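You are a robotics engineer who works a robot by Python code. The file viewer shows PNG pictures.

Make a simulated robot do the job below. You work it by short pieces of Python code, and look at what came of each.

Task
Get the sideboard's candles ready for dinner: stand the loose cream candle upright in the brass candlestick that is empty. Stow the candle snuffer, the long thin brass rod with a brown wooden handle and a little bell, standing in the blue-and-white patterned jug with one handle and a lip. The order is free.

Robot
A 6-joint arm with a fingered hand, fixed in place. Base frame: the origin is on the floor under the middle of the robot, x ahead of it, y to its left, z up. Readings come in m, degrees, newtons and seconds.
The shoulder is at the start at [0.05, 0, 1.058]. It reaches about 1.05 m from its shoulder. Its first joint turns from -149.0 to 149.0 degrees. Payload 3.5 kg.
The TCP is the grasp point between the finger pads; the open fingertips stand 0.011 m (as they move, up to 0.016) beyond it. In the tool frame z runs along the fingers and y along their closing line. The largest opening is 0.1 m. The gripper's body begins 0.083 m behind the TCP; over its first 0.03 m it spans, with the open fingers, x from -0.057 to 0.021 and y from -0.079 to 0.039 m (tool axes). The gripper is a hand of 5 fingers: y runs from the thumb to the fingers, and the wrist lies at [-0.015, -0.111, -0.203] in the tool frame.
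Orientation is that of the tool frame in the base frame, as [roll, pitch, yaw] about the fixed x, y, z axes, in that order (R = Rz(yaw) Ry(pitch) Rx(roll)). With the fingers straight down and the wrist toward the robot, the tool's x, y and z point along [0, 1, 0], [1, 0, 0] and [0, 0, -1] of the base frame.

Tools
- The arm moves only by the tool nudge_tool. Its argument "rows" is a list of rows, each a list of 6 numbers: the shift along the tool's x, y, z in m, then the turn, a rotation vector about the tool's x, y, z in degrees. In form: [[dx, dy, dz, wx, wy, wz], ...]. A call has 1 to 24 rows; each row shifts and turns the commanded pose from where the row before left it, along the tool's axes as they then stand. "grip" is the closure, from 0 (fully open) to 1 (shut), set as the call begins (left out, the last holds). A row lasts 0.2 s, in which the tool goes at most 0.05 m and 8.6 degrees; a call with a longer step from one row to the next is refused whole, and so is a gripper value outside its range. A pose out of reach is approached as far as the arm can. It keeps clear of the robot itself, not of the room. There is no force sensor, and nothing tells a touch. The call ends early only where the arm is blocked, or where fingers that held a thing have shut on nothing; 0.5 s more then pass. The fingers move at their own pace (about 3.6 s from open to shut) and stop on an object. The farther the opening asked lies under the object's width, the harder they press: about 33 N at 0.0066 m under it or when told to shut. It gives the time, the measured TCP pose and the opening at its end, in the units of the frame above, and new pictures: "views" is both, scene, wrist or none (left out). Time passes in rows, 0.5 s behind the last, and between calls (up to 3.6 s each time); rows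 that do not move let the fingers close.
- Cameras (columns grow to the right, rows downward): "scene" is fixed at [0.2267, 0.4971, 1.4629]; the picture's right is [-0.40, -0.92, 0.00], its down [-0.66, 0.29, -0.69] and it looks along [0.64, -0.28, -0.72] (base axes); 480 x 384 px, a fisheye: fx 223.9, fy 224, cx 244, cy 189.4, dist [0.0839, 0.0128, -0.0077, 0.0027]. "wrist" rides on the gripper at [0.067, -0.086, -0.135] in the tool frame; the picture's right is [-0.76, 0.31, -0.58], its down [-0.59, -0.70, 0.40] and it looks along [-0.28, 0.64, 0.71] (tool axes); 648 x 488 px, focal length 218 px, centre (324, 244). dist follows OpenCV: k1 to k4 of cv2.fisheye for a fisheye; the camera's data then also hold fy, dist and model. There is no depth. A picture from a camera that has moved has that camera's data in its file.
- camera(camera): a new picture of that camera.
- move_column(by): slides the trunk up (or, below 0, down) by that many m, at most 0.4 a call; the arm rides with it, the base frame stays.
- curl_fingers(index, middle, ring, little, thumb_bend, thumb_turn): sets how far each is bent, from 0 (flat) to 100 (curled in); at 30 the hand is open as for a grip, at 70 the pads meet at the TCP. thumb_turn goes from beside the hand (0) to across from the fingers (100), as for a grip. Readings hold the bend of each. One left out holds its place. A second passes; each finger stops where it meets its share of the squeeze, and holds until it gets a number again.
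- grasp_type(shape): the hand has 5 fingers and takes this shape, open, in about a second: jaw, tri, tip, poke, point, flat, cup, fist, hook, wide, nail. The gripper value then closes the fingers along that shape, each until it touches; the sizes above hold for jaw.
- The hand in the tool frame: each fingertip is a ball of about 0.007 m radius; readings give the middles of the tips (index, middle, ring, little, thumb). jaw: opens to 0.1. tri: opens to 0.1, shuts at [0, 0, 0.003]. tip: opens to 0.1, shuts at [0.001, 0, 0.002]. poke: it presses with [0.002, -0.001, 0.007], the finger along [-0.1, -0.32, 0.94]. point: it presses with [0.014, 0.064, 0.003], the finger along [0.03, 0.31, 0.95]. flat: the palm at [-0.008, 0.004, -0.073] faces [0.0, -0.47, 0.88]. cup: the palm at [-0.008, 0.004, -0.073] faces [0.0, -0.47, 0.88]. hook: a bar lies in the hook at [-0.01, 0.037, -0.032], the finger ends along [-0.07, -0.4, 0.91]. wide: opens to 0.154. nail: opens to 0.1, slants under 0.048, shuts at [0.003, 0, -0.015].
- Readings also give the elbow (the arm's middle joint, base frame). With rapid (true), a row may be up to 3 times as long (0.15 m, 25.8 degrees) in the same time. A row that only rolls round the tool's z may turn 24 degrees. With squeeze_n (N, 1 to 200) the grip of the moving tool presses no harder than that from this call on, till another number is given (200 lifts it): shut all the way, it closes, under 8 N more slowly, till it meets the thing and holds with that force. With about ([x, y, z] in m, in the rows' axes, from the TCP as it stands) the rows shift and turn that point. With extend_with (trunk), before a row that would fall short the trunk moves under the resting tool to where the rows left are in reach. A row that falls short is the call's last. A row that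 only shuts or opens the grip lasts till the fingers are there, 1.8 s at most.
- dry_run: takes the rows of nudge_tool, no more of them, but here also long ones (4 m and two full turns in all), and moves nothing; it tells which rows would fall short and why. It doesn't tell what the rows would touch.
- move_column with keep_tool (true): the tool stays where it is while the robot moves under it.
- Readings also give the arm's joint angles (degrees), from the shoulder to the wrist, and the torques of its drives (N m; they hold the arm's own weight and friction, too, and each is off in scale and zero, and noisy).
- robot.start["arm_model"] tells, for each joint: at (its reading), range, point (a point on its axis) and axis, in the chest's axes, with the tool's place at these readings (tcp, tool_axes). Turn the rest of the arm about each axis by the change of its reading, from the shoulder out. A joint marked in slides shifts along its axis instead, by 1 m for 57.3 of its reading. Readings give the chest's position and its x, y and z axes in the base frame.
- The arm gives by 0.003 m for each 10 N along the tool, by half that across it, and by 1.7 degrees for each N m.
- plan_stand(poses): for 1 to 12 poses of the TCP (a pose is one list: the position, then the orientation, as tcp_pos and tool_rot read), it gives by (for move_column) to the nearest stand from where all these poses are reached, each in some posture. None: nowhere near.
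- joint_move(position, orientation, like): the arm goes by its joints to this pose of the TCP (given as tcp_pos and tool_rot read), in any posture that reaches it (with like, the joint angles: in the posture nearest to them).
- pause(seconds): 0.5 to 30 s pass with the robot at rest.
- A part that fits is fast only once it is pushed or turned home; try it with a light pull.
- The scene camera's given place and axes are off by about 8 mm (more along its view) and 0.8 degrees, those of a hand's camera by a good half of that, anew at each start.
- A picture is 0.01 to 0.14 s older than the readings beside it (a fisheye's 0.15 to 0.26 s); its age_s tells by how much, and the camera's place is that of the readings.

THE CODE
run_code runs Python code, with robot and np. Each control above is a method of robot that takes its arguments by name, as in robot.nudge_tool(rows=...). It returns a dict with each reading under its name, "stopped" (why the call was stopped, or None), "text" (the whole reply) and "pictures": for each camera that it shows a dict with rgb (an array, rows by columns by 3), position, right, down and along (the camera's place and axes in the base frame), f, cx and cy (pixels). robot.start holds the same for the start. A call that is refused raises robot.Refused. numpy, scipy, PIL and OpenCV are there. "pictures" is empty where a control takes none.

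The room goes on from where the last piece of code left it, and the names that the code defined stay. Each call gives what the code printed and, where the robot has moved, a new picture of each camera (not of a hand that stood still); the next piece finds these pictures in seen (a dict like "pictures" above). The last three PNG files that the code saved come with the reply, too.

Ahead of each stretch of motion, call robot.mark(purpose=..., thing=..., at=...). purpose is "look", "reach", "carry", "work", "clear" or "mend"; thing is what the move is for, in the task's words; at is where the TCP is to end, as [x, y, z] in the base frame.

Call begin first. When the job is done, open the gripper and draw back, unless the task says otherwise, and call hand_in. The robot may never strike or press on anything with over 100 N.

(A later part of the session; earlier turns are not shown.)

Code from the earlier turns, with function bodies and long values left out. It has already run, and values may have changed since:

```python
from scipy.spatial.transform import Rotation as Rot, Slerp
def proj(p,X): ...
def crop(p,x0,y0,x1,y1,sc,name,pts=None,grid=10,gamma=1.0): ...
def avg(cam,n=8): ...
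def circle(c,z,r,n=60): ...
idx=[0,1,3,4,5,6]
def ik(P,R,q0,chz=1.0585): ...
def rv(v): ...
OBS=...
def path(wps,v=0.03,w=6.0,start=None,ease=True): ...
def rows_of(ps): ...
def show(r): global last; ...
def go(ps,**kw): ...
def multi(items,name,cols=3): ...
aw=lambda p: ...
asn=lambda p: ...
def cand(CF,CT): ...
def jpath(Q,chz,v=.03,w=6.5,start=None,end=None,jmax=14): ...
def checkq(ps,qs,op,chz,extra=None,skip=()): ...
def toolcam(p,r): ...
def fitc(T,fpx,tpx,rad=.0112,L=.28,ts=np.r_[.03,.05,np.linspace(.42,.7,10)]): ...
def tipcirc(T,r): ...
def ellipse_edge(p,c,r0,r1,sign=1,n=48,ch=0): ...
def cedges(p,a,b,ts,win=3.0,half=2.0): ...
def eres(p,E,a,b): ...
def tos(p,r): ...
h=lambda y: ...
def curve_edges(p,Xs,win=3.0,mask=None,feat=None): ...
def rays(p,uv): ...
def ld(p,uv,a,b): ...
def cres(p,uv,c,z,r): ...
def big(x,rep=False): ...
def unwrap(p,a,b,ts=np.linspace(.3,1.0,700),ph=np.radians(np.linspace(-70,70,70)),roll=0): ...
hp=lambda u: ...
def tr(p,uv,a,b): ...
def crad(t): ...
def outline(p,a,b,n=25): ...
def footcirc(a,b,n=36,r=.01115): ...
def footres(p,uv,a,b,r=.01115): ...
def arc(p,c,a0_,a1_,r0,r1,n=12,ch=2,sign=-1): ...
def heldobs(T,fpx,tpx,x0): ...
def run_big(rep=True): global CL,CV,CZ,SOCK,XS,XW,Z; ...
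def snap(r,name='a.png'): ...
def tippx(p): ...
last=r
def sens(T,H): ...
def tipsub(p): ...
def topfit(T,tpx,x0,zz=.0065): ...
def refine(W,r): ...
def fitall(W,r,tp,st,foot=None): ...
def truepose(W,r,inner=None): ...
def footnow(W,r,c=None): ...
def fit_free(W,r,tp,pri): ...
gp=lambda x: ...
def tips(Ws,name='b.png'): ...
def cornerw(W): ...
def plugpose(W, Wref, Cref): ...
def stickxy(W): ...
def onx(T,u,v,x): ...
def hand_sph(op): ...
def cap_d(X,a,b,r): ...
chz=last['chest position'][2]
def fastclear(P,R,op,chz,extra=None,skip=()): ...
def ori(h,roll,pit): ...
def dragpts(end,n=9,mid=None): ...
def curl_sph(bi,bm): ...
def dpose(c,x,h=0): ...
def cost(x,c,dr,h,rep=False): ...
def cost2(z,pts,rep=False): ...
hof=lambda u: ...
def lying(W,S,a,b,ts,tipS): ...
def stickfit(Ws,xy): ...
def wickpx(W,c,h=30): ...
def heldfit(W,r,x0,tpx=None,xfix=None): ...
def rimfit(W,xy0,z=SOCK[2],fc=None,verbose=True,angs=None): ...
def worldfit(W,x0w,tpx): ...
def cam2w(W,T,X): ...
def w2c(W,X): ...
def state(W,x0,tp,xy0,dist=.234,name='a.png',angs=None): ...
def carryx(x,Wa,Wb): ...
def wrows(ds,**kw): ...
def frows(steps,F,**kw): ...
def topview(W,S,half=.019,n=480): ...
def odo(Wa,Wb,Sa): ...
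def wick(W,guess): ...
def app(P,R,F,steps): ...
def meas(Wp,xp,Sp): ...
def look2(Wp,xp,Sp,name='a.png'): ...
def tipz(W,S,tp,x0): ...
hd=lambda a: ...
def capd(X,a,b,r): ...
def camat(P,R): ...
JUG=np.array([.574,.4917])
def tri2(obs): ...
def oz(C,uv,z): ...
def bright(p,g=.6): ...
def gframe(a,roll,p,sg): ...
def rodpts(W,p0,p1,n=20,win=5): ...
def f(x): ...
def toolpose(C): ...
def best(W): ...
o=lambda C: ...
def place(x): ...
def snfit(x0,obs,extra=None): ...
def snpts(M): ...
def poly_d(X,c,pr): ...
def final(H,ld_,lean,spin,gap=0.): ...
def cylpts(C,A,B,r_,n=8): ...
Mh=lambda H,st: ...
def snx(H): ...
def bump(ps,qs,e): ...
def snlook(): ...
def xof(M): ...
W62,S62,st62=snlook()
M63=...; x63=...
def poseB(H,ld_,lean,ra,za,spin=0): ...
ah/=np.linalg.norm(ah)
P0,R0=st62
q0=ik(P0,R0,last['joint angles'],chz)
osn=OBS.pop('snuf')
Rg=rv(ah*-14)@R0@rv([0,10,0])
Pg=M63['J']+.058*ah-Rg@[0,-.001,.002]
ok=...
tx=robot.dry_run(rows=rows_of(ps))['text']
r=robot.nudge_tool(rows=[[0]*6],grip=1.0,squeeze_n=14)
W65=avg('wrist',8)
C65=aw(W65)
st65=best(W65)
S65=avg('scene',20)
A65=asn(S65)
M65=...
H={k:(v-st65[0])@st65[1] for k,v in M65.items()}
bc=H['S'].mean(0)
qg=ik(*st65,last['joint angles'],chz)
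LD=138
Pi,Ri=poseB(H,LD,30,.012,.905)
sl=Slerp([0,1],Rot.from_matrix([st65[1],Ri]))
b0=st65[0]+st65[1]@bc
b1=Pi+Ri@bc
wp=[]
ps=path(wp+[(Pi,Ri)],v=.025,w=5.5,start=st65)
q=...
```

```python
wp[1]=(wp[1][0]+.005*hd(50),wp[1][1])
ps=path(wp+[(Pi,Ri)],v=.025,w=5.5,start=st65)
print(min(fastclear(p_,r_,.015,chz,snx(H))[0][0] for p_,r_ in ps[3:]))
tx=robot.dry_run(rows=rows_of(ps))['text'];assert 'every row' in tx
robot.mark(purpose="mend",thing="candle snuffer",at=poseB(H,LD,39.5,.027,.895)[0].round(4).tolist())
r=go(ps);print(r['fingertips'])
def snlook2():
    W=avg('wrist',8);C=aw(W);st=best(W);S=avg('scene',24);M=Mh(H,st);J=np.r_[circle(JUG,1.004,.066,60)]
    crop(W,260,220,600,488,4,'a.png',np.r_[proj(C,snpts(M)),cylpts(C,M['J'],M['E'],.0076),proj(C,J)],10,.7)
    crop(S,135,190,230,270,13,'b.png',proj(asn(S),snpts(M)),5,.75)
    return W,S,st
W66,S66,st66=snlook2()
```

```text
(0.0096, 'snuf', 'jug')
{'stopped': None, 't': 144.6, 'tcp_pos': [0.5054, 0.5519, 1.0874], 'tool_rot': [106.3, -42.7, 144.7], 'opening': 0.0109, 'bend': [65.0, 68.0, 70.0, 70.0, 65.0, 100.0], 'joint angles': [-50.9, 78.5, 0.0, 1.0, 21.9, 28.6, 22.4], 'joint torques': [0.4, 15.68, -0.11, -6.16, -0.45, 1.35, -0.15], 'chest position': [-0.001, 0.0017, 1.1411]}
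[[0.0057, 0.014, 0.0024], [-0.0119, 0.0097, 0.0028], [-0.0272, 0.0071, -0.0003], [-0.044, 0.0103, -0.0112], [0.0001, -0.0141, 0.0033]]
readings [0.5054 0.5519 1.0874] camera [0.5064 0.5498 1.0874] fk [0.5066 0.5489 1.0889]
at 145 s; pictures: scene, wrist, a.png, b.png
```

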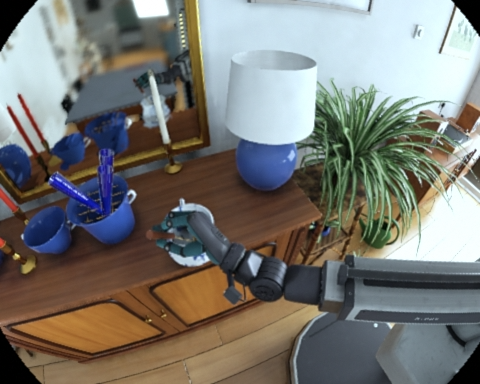

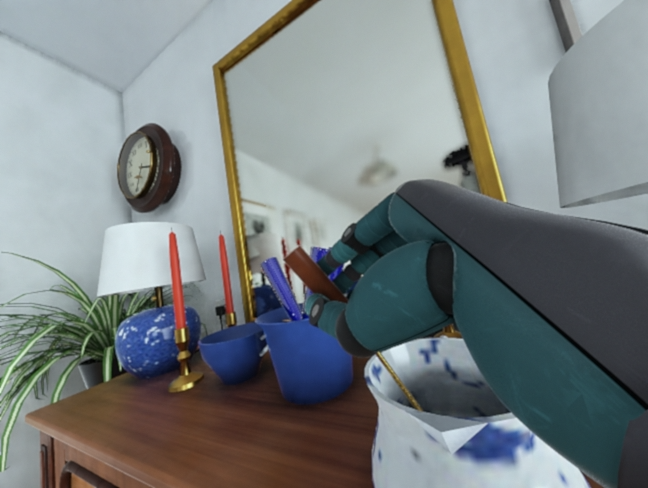

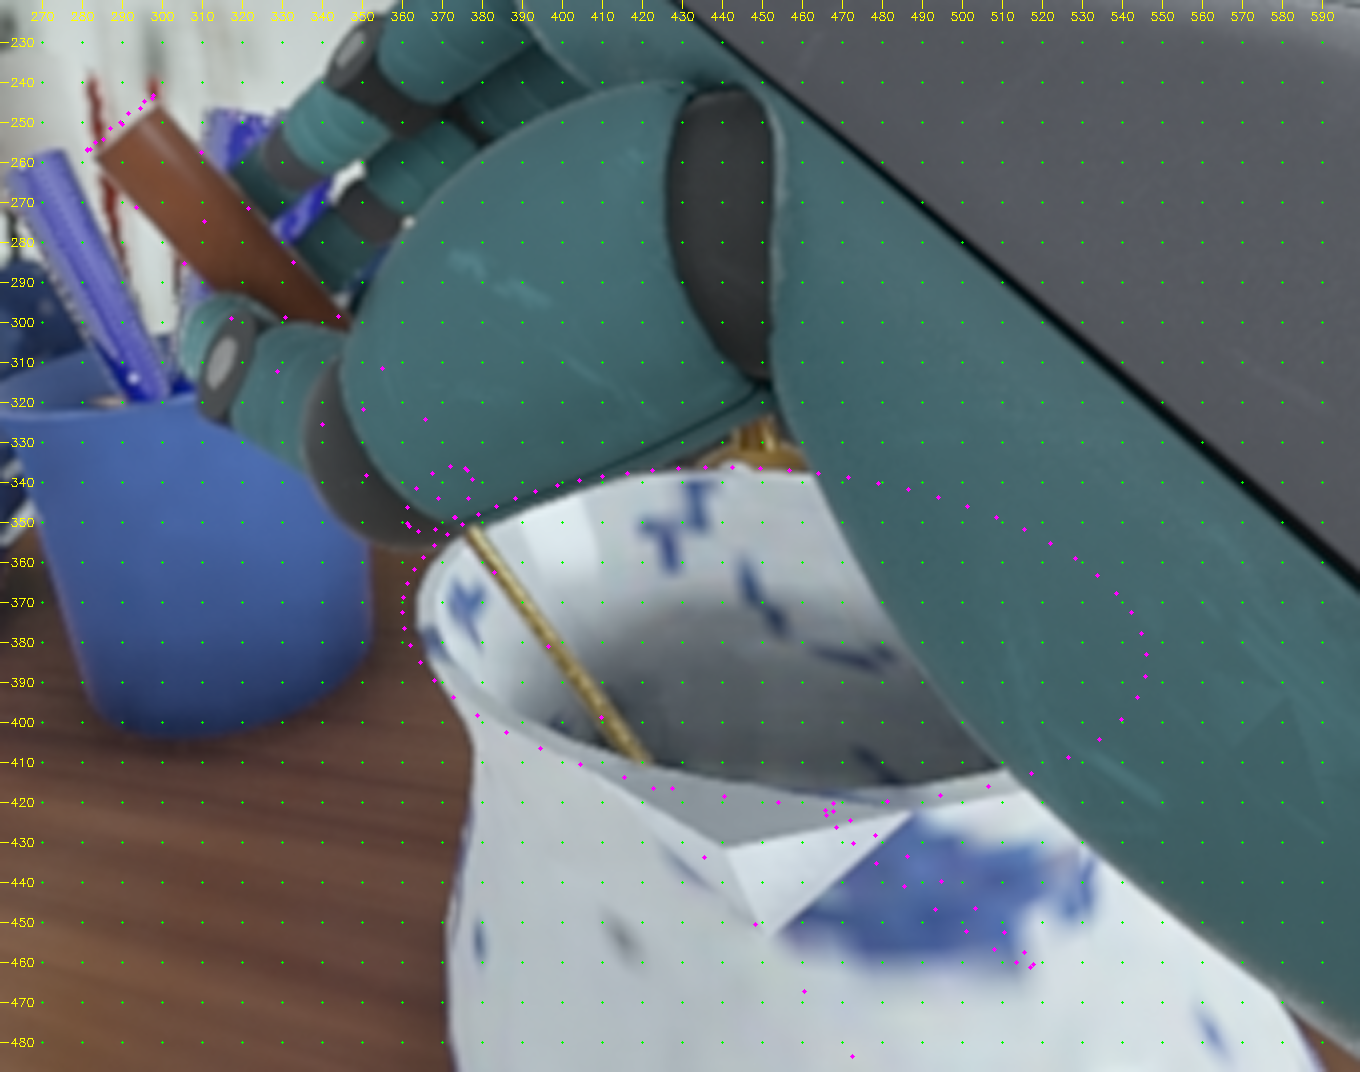

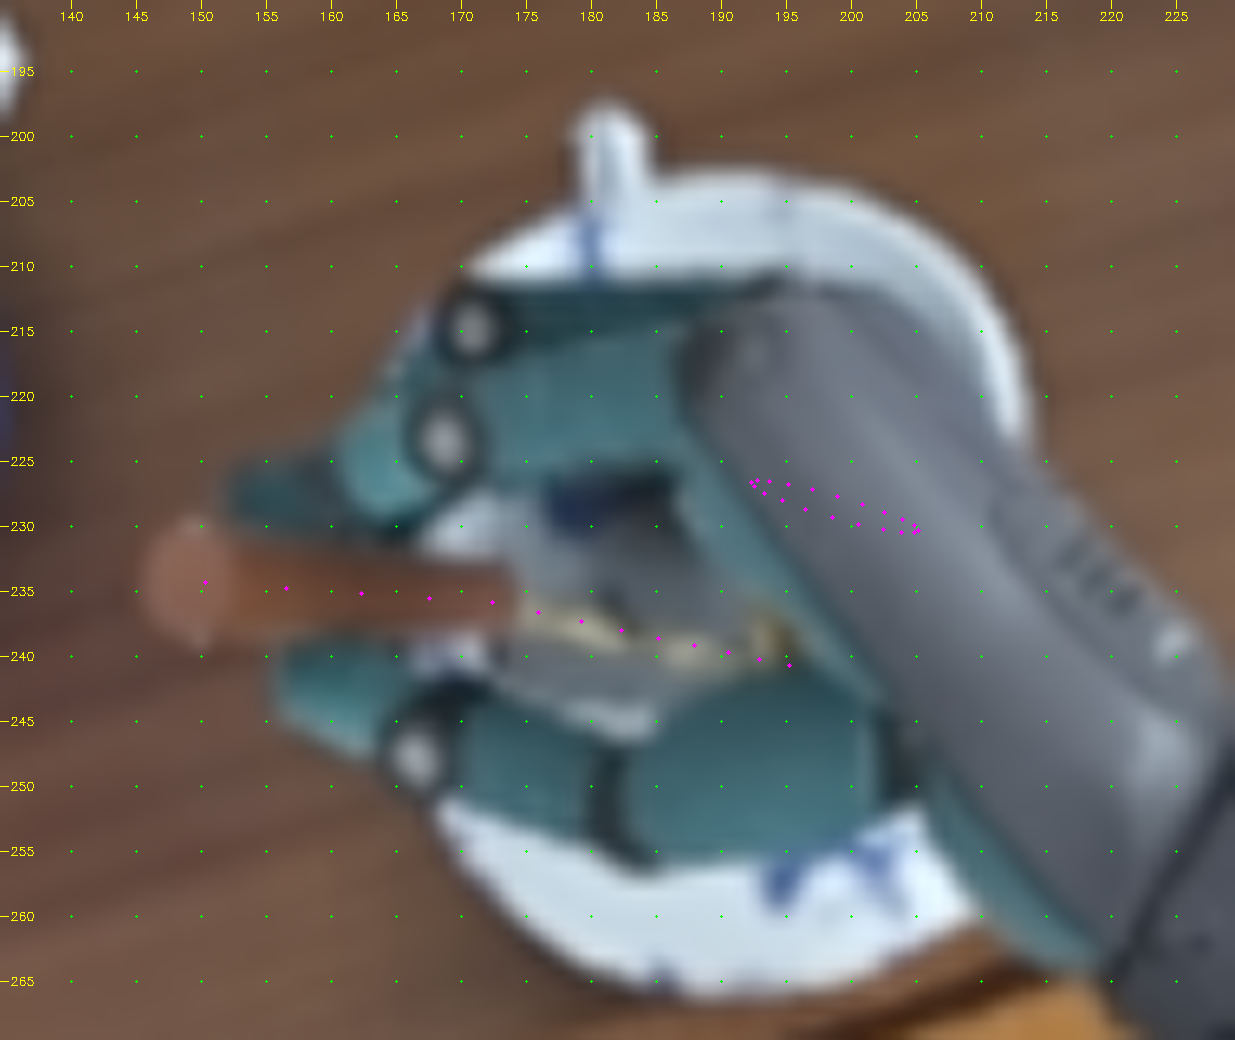

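```python
C66=aw(W66);A66=asn(S66);xp=xof(Mh(H,st66));R0_=rv(xp[3:]);u0=Mh(H,st66);u0=(u0['E']-u0['A'])/.245
x66,M66=snfit(xp,[(C66,'E',(291.3,252.3),.7),(A66,'E',(149.5,234),1.),(C66,'rod',np.array([(378.5,354),(398,381),(418,407.5)]),.0007),(A66,'rod',np.array([(178,237),(187,239.3)]),.0015),(C66,'hnd',np.array([(320,283.3)]),.0005)],lambda M,x:np.r_[np.degrees(Rot.from_matrix(rv(x[3:])@R0_.T).as_rotvec())@u0/5.])
print('spin change',np.degrees(Rot.from_matrix(rv(x66[3:])@R0_.T).as_rotvec())@u0)
H={k:(v-st66[0])@st66[1] for k,v in M66.items()};bc=H['S'].mean(0)
Pb,Rb=poseB(H,LD,40.5,.031,.893)
ps=path([(Pb,Rb)],v=.008,w=2.5,start=st66);q=np.array(last['joint angles'])
for p_,r_ in ps:
    q=ik(p_,r_,q,chz);M=Mh(H,(p_,r_));print(p_.round(3),(M['A']-np.r_[JUG,0]).round(3),np.linalg.norm(M['S'][:,:2]-JUG,axis=1).max().round(4),M['S'][:,2].min().round(4),q[idx].round(1),fastclear(p_,r_,.015,chz)[0][0])
r=go(ps);print(r['fingertips'])
W67,S67,st67=snlook2()
```

```text
[   0.5291    0.5311    1.0366   58.3465 -132.71    -67.9574] cost 1.6 {'A': array([0.5772, 0.4788, 0.9037]), 'J': array([0.5291, 0.5311, 1.0366]), 'E': array([0.4946, 0.5664, 1.1161])} bell [0.6    0.4581 0.9235] 0.908
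spin change -0.36279130065646187
[0.506 0.551 1.087] [ 0.003 -0.013  0.904] 0.0543 0.8993 [-51.1  78.3   1.1  22.2  28.8  22. ] (0.058, 'palm', 'jug')
[0.505 0.552 1.084] [ 0.005 -0.014  0.902] 0.0561 0.8982 [-51.1  77.9   1.1  20.7  29.4  22.4] (0.0557, 'palm', 'jug')
[0.503 0.553 1.077] [ 0.01  -0.016  0.9  ] 0.0596 0.8961 [-51.   77.1   1.2  18.   30.4  22.9] (0.0513, 'palm', 'jug')
[0.501 0.555 1.071] [ 0.014 -0.017  0.898] 0.0633 0.8942 [-50.9  76.2   1.3  15.4  31.4  23.3] (0.0471, 'palm', 'jug')
[0.499 0.557 1.064] [ 0.017 -0.019  0.896] 0.0667 0.8925 [-50.9  75.4   1.4  13.   32.4  23.5] (0.0431, 'palm', 'jug')
[0.496 0.558 1.057] [ 0.021 -0.02   0.894] 0.07 0.891 [-50.8  74.6   1.6  10.7  33.5  23.6] (0.0391, 'tips', 'jug')
[0.495 0.559 1.054] [ 0.023 -0.021  0.893] 0.0715 0.8903 [-50.8  74.2   1.6   9.6  34.   23.6] (0.0365, 'tips', 'jug')
{'stopped': None, 't': 146.3, 'tcp_pos': [0.4952, 0.5564, 1.0558], 'tool_rot': [106.3, -31.8, 146.5], 'opening': 0.0114, 'bend': [66.0, 68.0, 71.0, 70.0, 65.0, 100.0], 'joint angles': [-50.4, 74.5, 0.0, 1.4, 9.0, 33.4, 24.4], 'joint torques': [-0.86, 15.58, -0.35, -7.51, -0.21, 1.21, -0.09], 'chest position': [-0.001, 0.0017, 1.1411]}
[[0.0057, 0.014, 0.0024], [-0.0109, 0.0103, 0.0037], [-0.0272, 0.0071, -0.0003], [-0.044, 0.0103, -0.0112], [0.0006, -0.0145, 0.0026]]
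readings [0.4952 0.5564 1.0558] camera [0.495  0.5563 1.0555] fk [0.4957 0.555  1.0567]
at 146 s; pictures: scene, wrist, a.png, b.png
```

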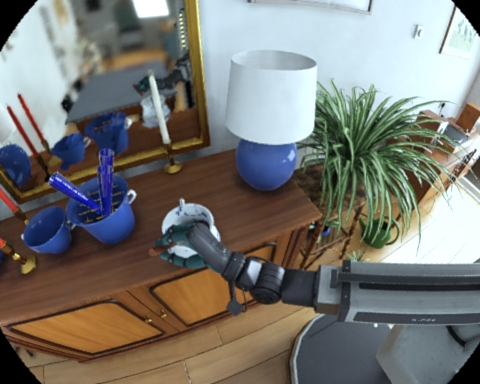

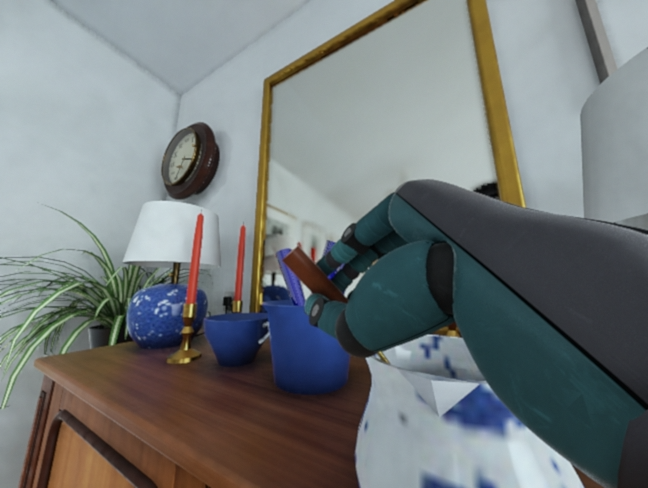

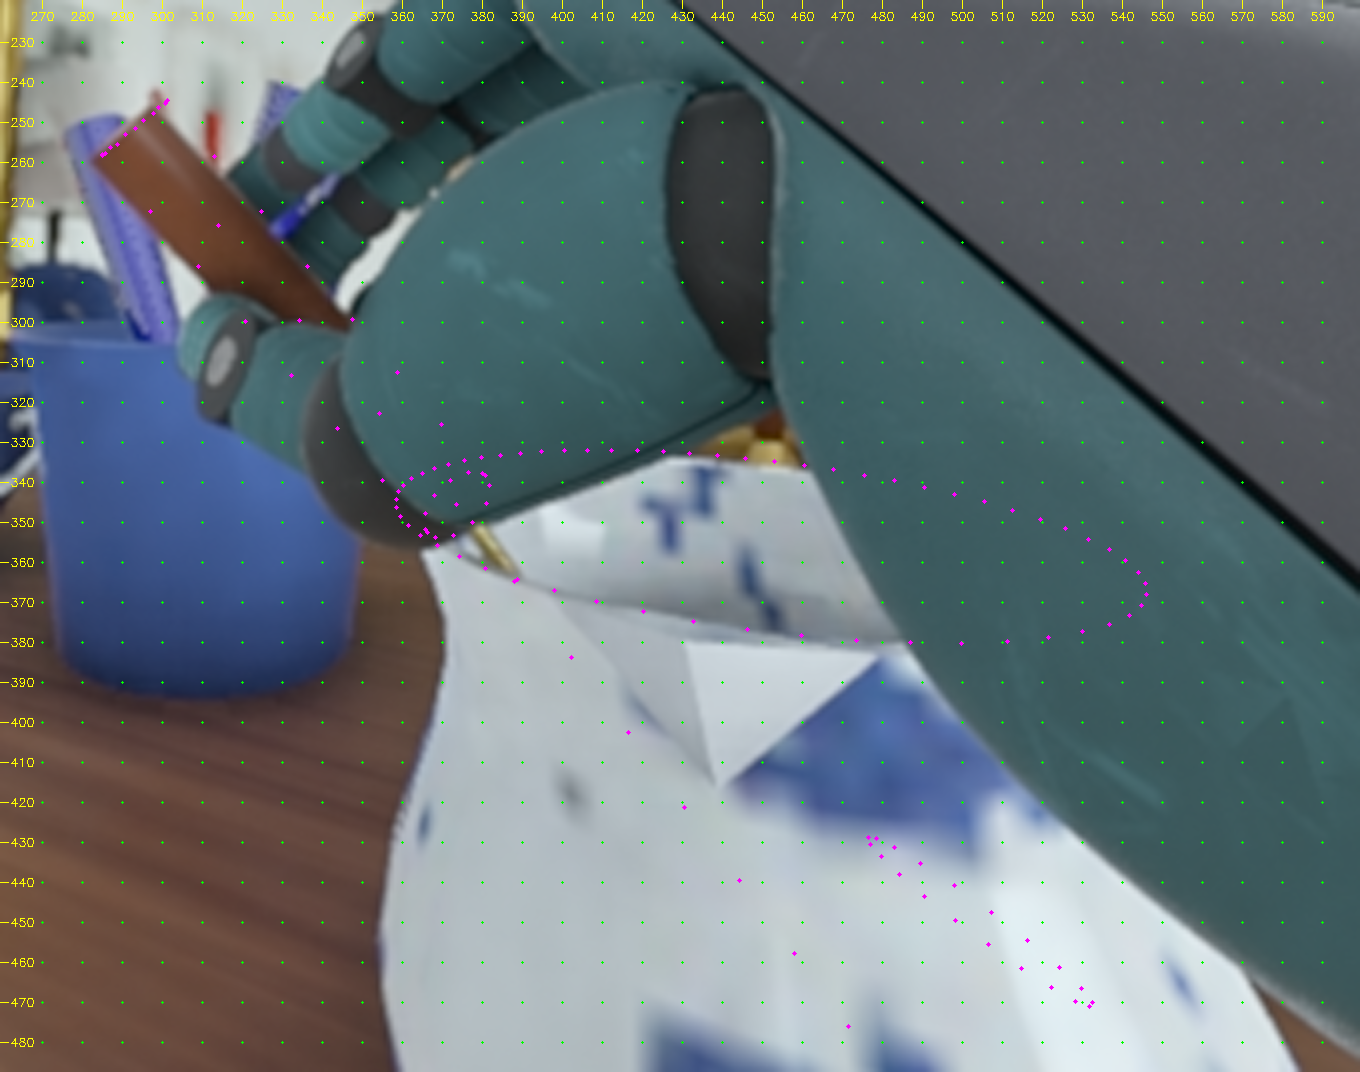

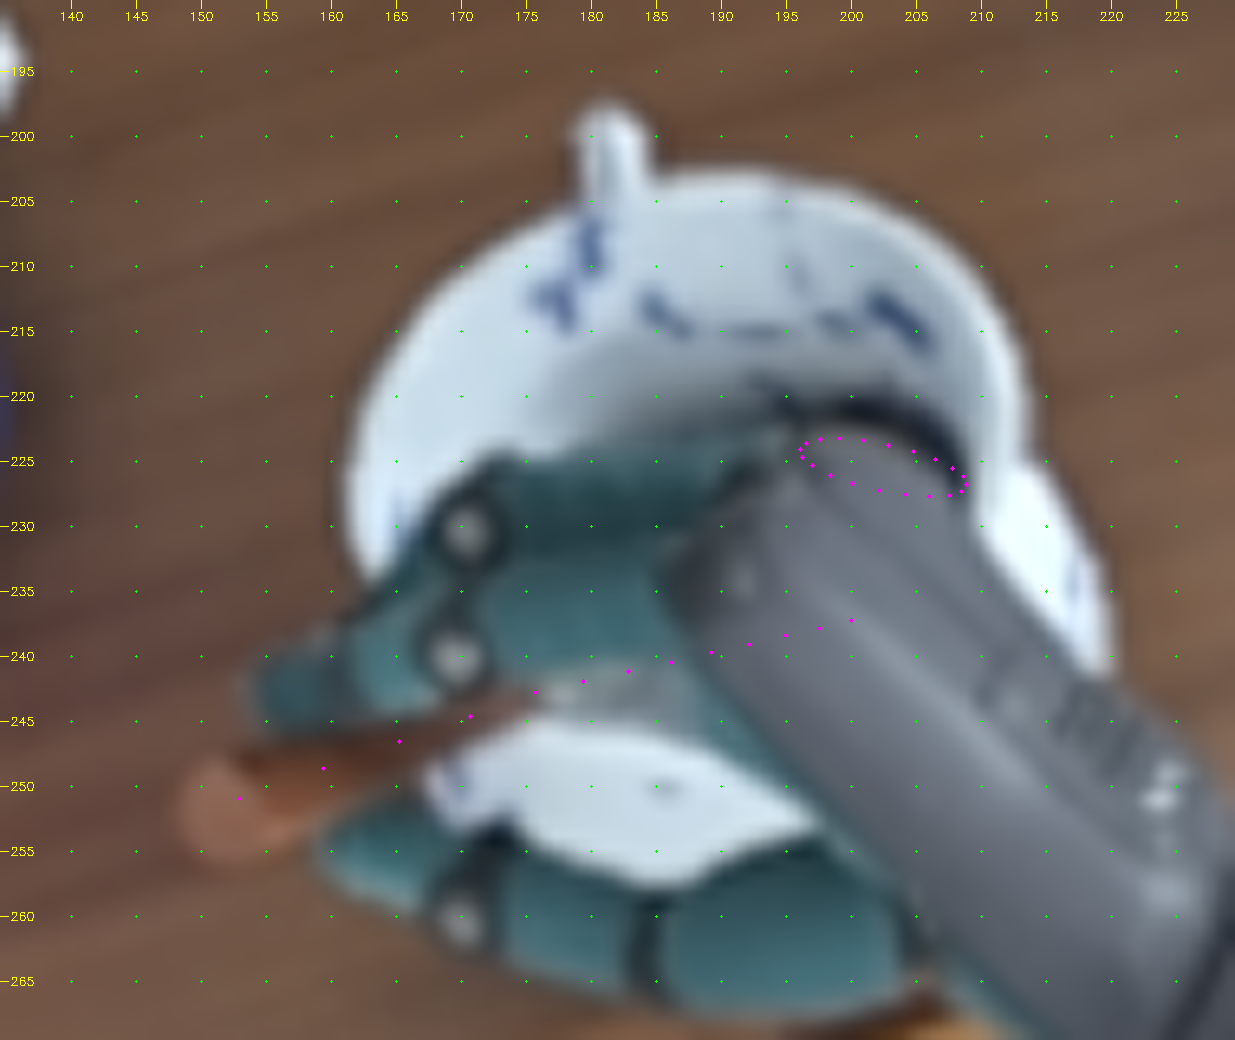

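```python
M=Mh(H,st67);u=(M['A']-M['J']);u/=np.linalg.norm(u);print(M['A']-np.r_[JUG,0])
r=wrows([u*2.0+[0,0,-.5]]);print(r['fingertips'])
W68,S68,st68=snlook2();M=Mh(H,st68);print(M['A']-np.r_[JUG,0])
multi([(W66,300,262,25),(W67,300,262,25),(W68,300,262,25),(W66,382,358,15),(W67,382,358,15),(W68,382,358,15)],'a.png')
```

```text
[ 0.022  -0.0233  0.894 ]
{'stopped': None, 't': 147.0, 'tcp_pos': [0.4942, 0.5575, 1.0545], 'tool_rot': [106.2, -31.8, 146.8], 'opening': 0.0114, 'bend': [66.0, 68.0, 71.0, 70.0, 65.0, 100.0], 'joint angles': [-50.2, 74.4, 0.0, 1.4, 8.6, 33.5, 25.0], 'joint torques': [2.18, 13.1, -0.36, -5.98, 0.17, 0.41, -0.24], 'chest position': [-0.0021, 0.0016, 1.1387]}
[[0.0057, 0.014, 0.0024], [-0.01, 0.0101, 0.0041], [-0.0272, 0.0071, -0.0003], [-0.044, 0.0103, -0.0112], [0.0006, -0.0145, 0.0026]]
readings [0.4942 0.5575 1.0545] camera [0.4963 0.5564 1.0547] fk [0.4967 0.5537 1.0561]
[ 0.0225 -0.0222  0.893 ]
at 147 s; pictures: scene, wrist, b.png, a.png
```

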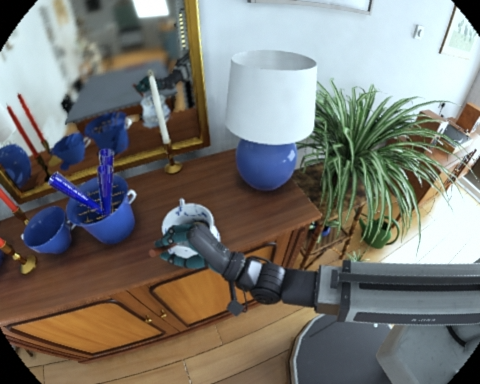

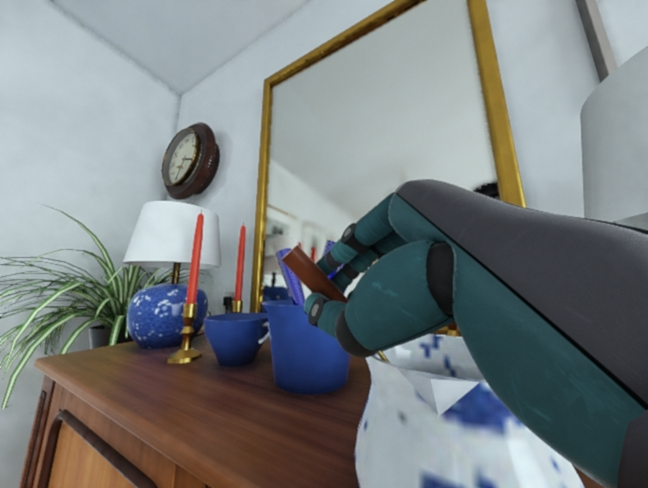

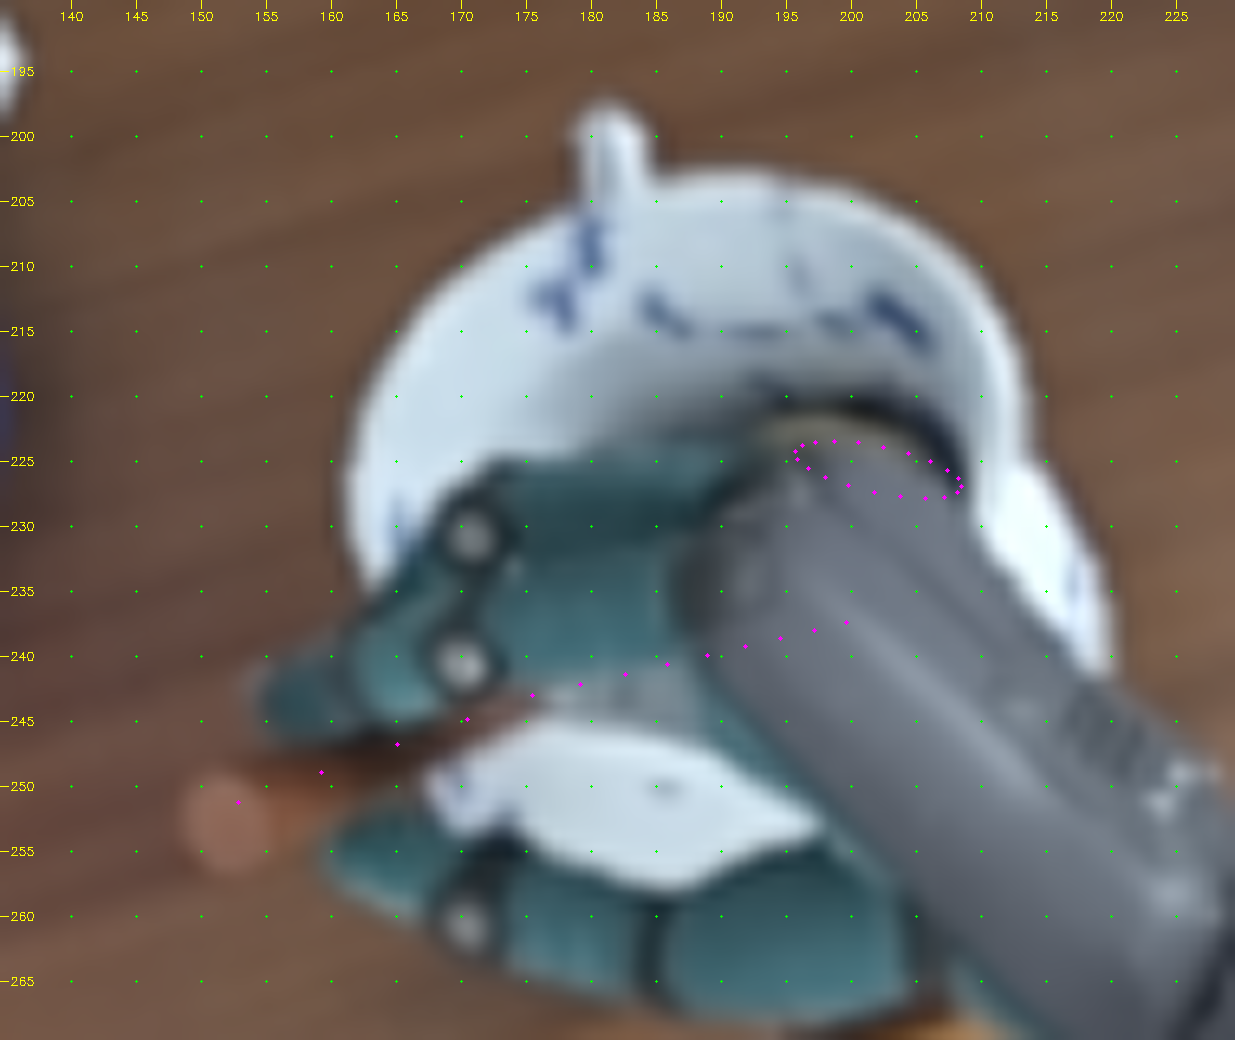

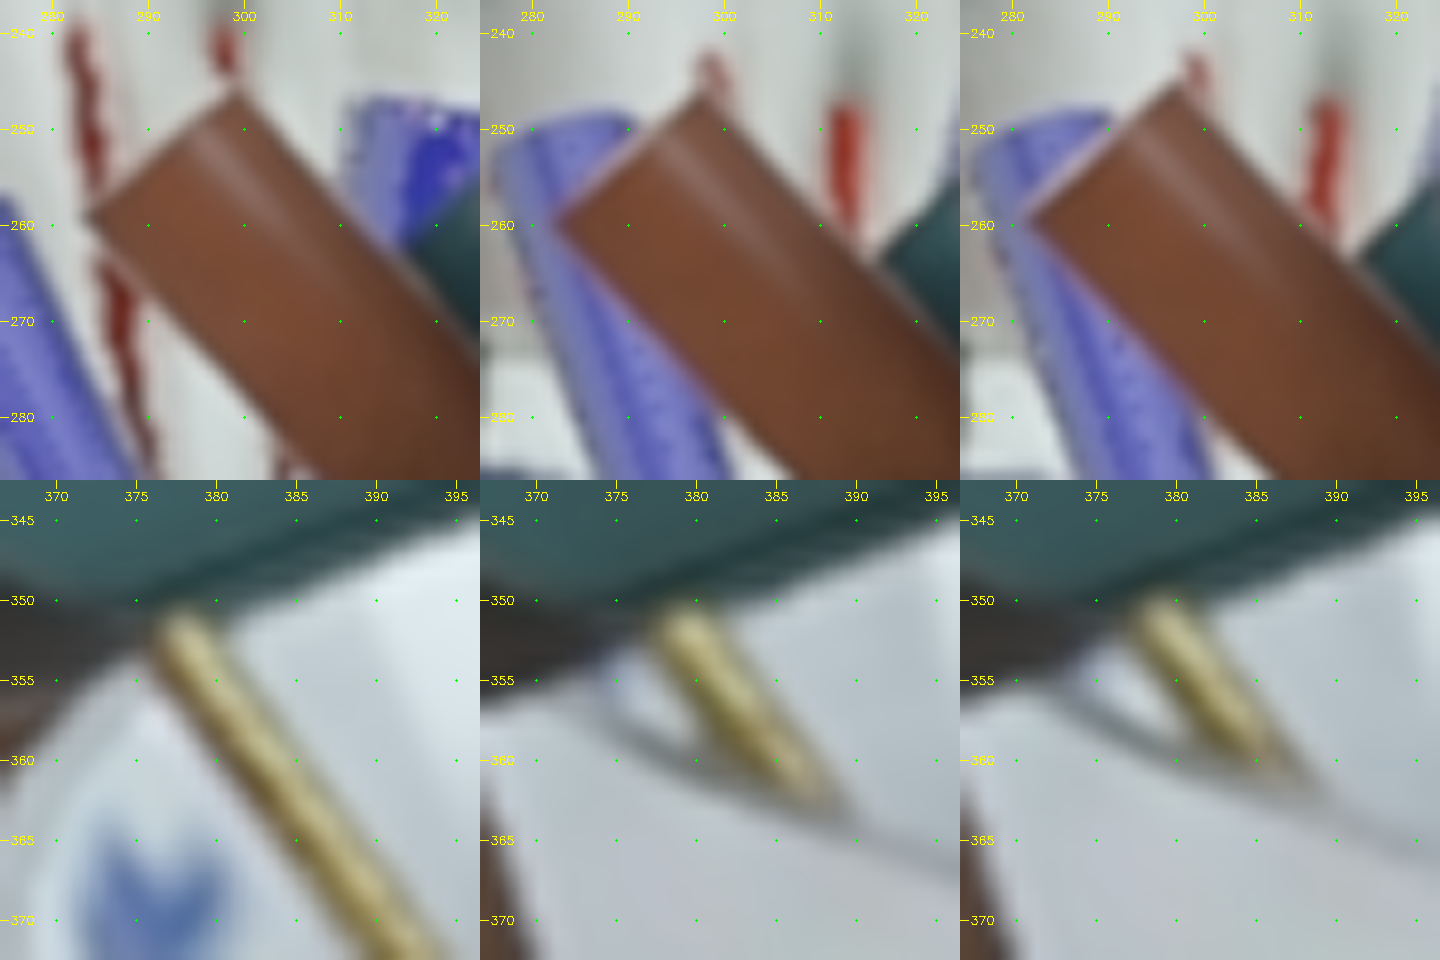

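```python
axr=np.cross([0,0,1],hd(LD))
r=frows([(*(-u*1.0),*(axr*1.2))],M['A'])
robot.mark(purpose="clear",thing="candle snuffer",at=[0.40,0.52,1.08])
r=robot.nudge_tool(rows=[[0]*6],grip=.5);show(r);print(r['fingertips'])
W69,S69,st69=snlook2();print(st69[1].round(2))
```

```text
{'stopped': None, 't': 147.8, 'tcp_pos': [0.4925, 0.5585, 1.0531], 'tool_rot': [106.3, -30.5, 146.5], 'opening': 0.0115, 'bend': [65.0, 67.0, 70.0, 70.0, 66.0, 100.0], 'joint angles': [-50.6, 74.2, 0.0, 1.5, 8.5, 33.9, 23.7], 'joint torques': [-1.03, 10.67, -0.23, -4.43, -0.23, -0.42, -0.31], 'chest position': [-0.0019, 0.0011, 1.1387]}
{'stopped': None, 't': 149.6, 'tcp_pos': [0.4928, 0.5597, 1.0506], 'tool_rot': [106.5, -30.5, 146.4], 'opening': 0.0508, 'bend': [50.0, 50.0, 50.0, 50.0, 50.0, 100.0], 'joint angles': [-50.6, 74.1, 0.0, 1.5, 8.5, 33.9, 23.7], 'joint torques': [-0.45, 15.34, 0.18, -7.19, -0.14, 1.26, -0.14], 'chest position': [-0.0016, 0.0016, 1.1387]}
[[0.0059, 0.0318, 0.0036], [-0.0109, 0.0318, 0.0031], [-0.0275, 0.0319, -0.0002], [-0.0432, 0.0338, -0.0134], [0.0008, -0.0337, 0.0022]]
readings [0.4928 0.5597 1.0506] camera [0.4941 0.5588 1.0513] fk [0.4939 0.5573 1.0528]
[[-0.72  0.56  0.41]
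 [ 0.48 -0.03  0.88]
 [ 0.51  0.83 -0.24]]
at 150 s; pictures: scene, wrist, a.png, b.png
```

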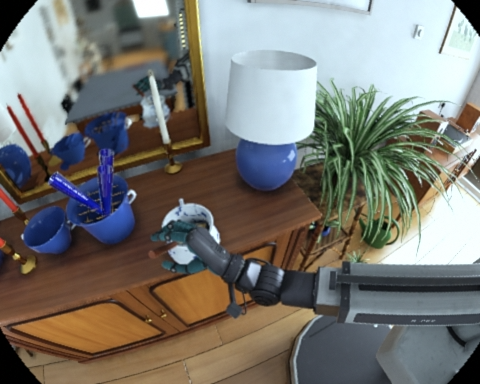

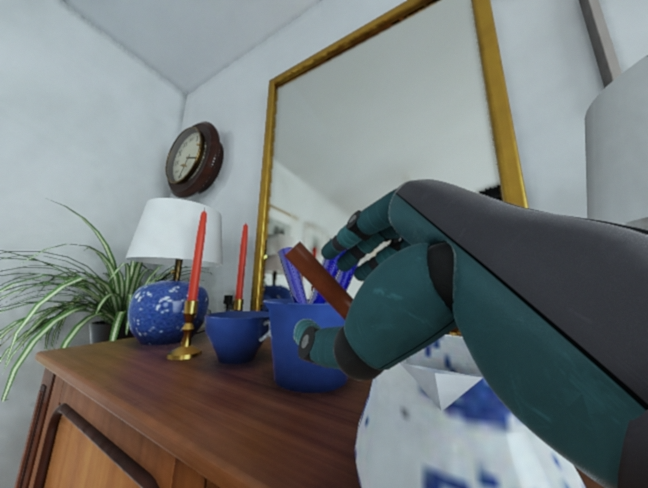

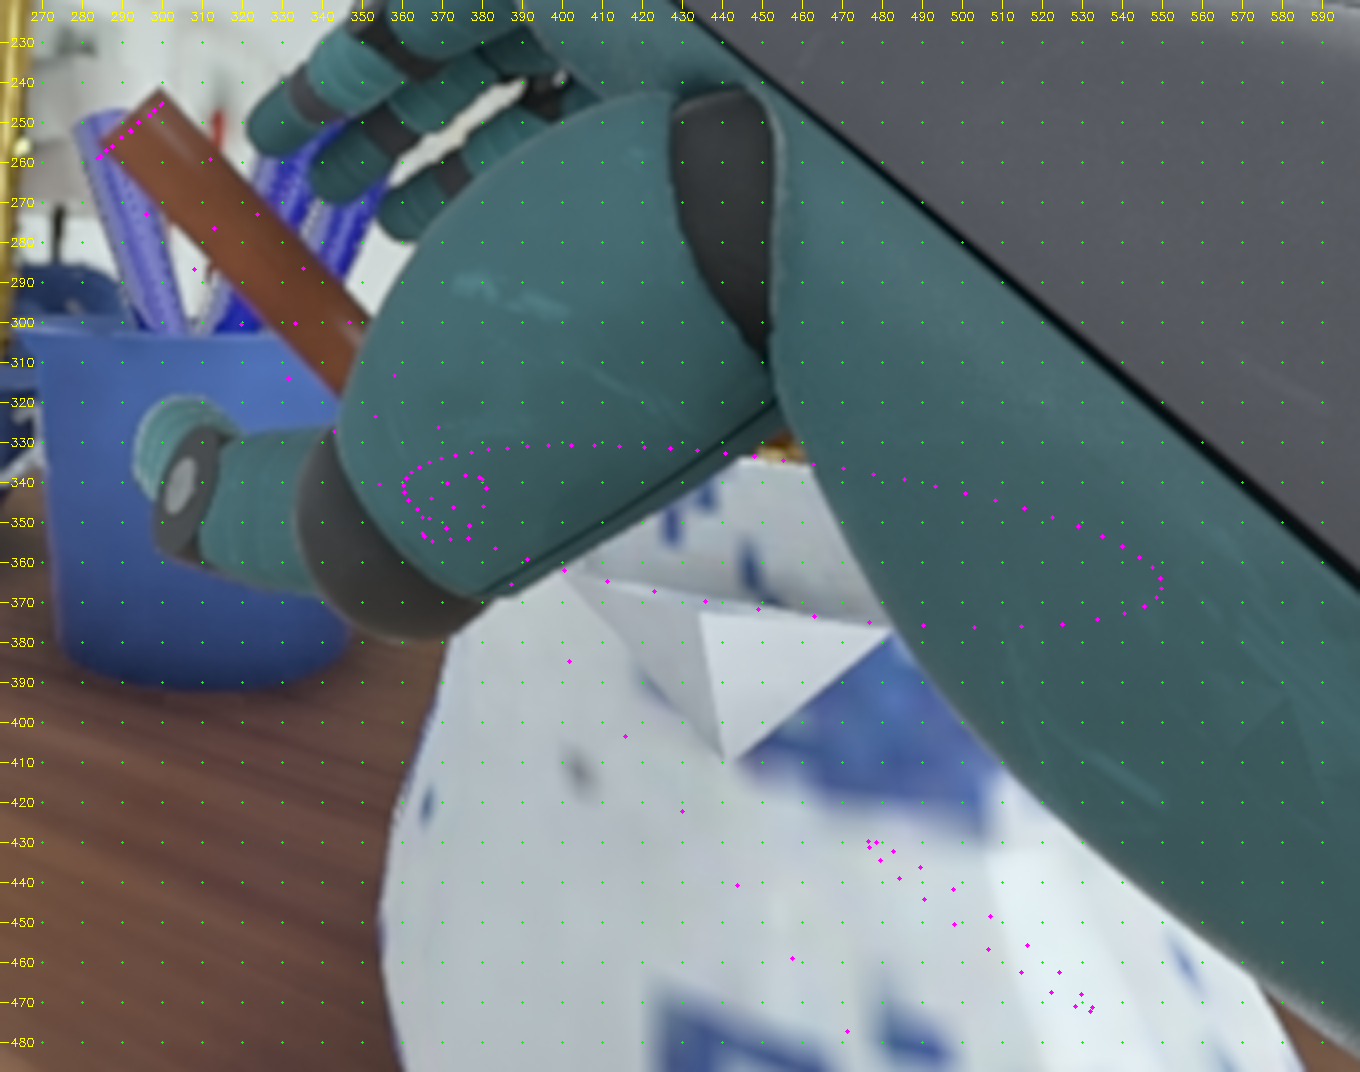

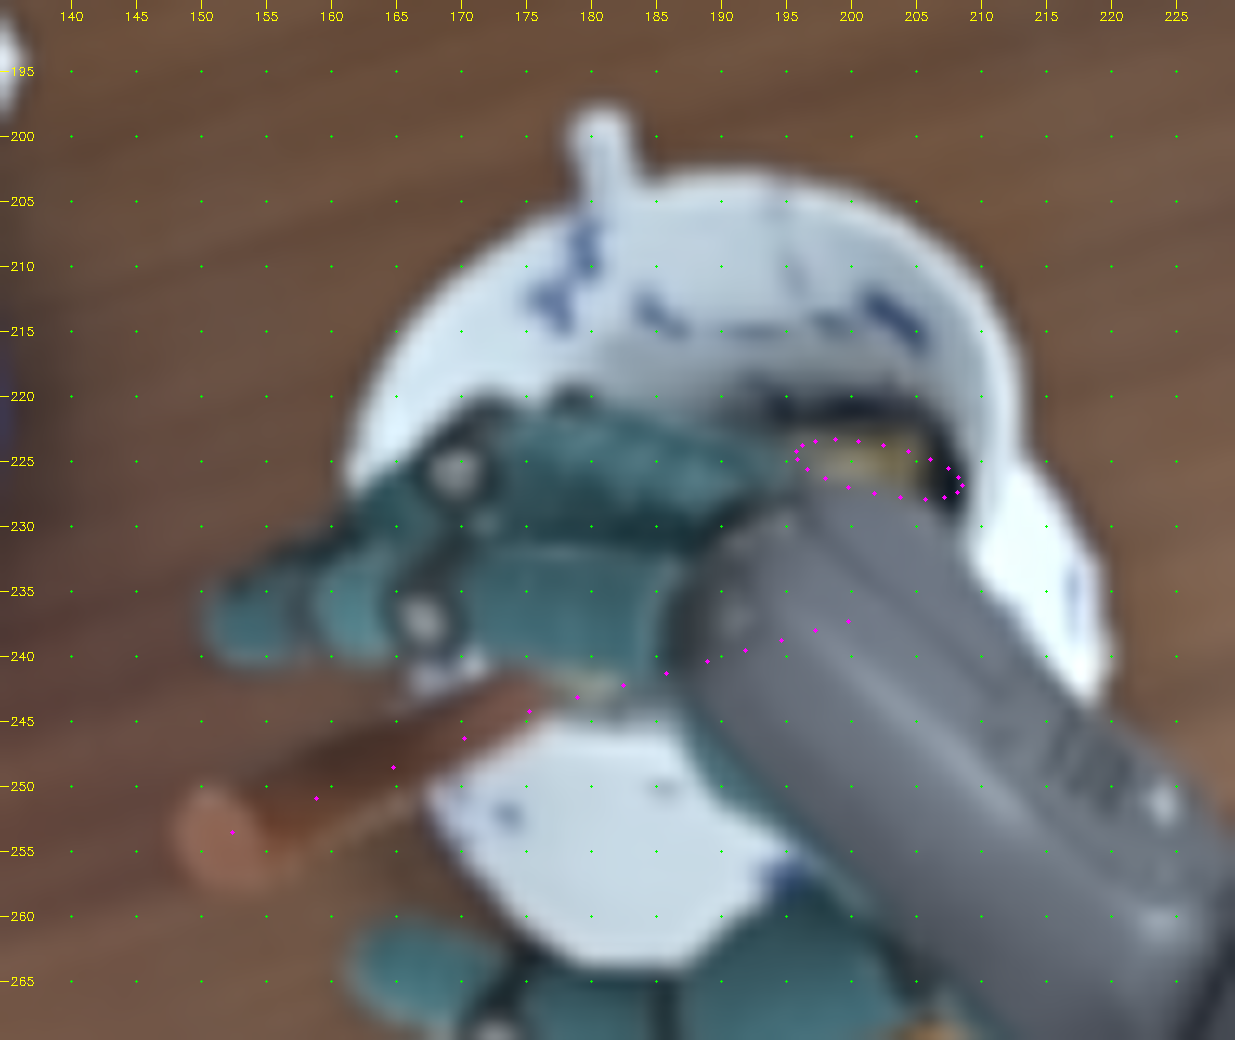

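```python
C69=aw(W69);A69=asn(S69);xp=xof(Mh(H,st69));R0_=rv(xp[3:]);M=Mh(H,st69);u0=(M['E']-M['A'])/.245;Aprior=M['A'].copy()
x69,M69=snfit(xp,[(C69,'E',(291.7,248.5),.7),(A69,'E',(151.3,253.7),1.),(A69,'J',(175,243.7),1.),(C69,'hnd',np.array([(347,309)]),.0005)],lambda M,x:np.r_[np.degrees(Rot.from_matrix(rv(x[3:])@R0_.T).as_rotvec())@u0/5.,(M['A']-Aprior)/.003])
M62=M69;OBS['snuf']=osn;chz=1.1387
qa=ik(*st69,last['joint angles'],chz);print(qa.round(1))
Q=[qa,qa+[.9,.5,0,-1.0,0,1,0],qa+[3,2.5,0,-1.05,0,7,0],qa+[13,9,0,-1.0,0,26,0]]
ps,qs=jpath(Q,chz,v=.028,w=6,jmax=10);ok=True
for i,((p_,r_),q) in enumerate(zip(ps,qs)):
    c=sorted(fastclear(p_,r_,.05,chz)[0]+fastclear(p_,r_,.1,chz)[0]);print(p_.round(3),q[idx].round(1),c[0],[x_ for x_ in c if x_[2]!='snuf'][0]);ok&=c[0][0]>.008
tx=robot.dry_run(rows=rows_of(ps))['text'];print(tx)
if ok and 'every row' in tx:
    robot.mark(purpose="clear",thing="candle snuffer",at=ps[-1][0].round(4).tolist())
    r=go(ps,grip=0.)
    S70=avg('scene',30);W70=avg('wrist',6);A70=asn(S70)
    crop(S70,135,190,230,270,13,'a.png',proj(A70,snpts(M69)),5,.8)
    crop(S70,0,40,330,320,4,'b.png',None,50,1)
```

```text
[   0.5256    0.5337    1.0115   65.4976 -142.1323  -54.6777] cost 2.8 {'A': array([0.5979, 0.4665, 0.8976]), 'J': array([0.5256, 0.5337, 1.0115]), 'E': array([0.4767, 0.5779, 1.078 ])} bell [0.6167 0.4492 0.9237] 0.9111
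[-50.8  74.2   0.    1.5   8.9  33.7  23.2]
[0.493 0.559 1.051] [-50.8  74.2   1.5   8.9  33.7  23.2] (0.0123, 'tips', 'snuf') (0.037, 'palm', 'jug')
[0.492 0.552 1.055] [-50.5  74.3   1.2   8.9  33.9  23.2] (0.0156, 'thumb', 'snuf') (0.0427, 'palm', 'jug')
[0.492 0.538 1.067] [-49.8  74.8   0.5   8.9  34.9  23.2] (0.013, 'thumb', 'snuf') (0.0451, 'thumb', 'jug')
[0.501 0.527 1.09 ] [-48.8  75.8   0.5   8.9  37.8  23.2] (0.0147, 'thumb', 'snuf') (0.0454, 'thumb', 'jug')
[0.51  0.515 1.114] [-47.7  76.7   0.5   8.9  40.8  23.2] (0.0208, 'thumb', 'snuf') (0.0527, 'thumb', 'jug')
[0.518 0.501 1.136] [-46.5  77.7   0.5   8.9  43.7  23.2] (0.0389, 'thumb', 'snuf') (0.0659, 'thumb', 'jug')
[0.527 0.486 1.157] [-45.3  78.7   0.5   8.9  46.5  23.2] (0.0626, 'thumb', 'snuf') (0.0837, 'thumb', 'jug')
[0.534 0.469 1.177] [-43.9  79.6   0.5   8.9  49.3  23.2] (0.0883, 'thumb', 'snuf') (0.104, 'thumb', 'jug')
[0.542 0.452 1.197] [-42.5  80.5   0.5   8.9  52.   23.2] (0.1148, 'thumb', 'snuf') (0.1228, 'wrist', 'jug')
[0.548 0.433 1.216] [-41.   81.4   0.5   8.9  54.6  23.2] (0.1307, 'wrist', 'jug') (0.1307, 'wrist', 'jug')
[0.554 0.413 1.234] [-39.4  82.3   0.5   8.9  57.2  23.2] (0.1248, 'fing', 'shade') (0.1248, 'fing', 'shade')
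[0.558 0.399 1.246] [-38.3  83.    0.5   8.9  59.   23.2] (0.1145, 'fing', 'shade') (0.1145, 'fing', 'shade')
[0.56  0.393 1.251] [-37.8  83.2   0.5   8.9  59.7  23.2] (0.1102, 'fing', 'shade') (0.1102, 'fing', 'shade')
every row is in reach
fingertips at the last pose, as now bent (base frame): [[0.559, 0.382, 1.282], [0.572, 0.373, 1.275], [0.583, 0.362, 1.267], [0.587, 0.344, 1.259], [0.557, 0.411, 1.223]]
{'stopped': None, 't': 152.6, 'tcp_pos': [0.558, 0.3918, 1.2514], 'tool_rot': [68.7, -22.1, 146.2], 'opening': 0.0991, 'bend': [30.0, 30.0, 29.0, 30.0, 28.0, 98.0], 'joint angles': [-37.6, 83.0, 0.0, 0.4, 9.0, 60.0, 23.2], 'joint torques': [-0.27, 14.96, -0.36, -3.49, -0.27, 0.65, -0.19], 'chest position': [-0.0013, 0.002, 1.1404]}
at 153 s; pictures: scene, wrist, a.png, b.png
```

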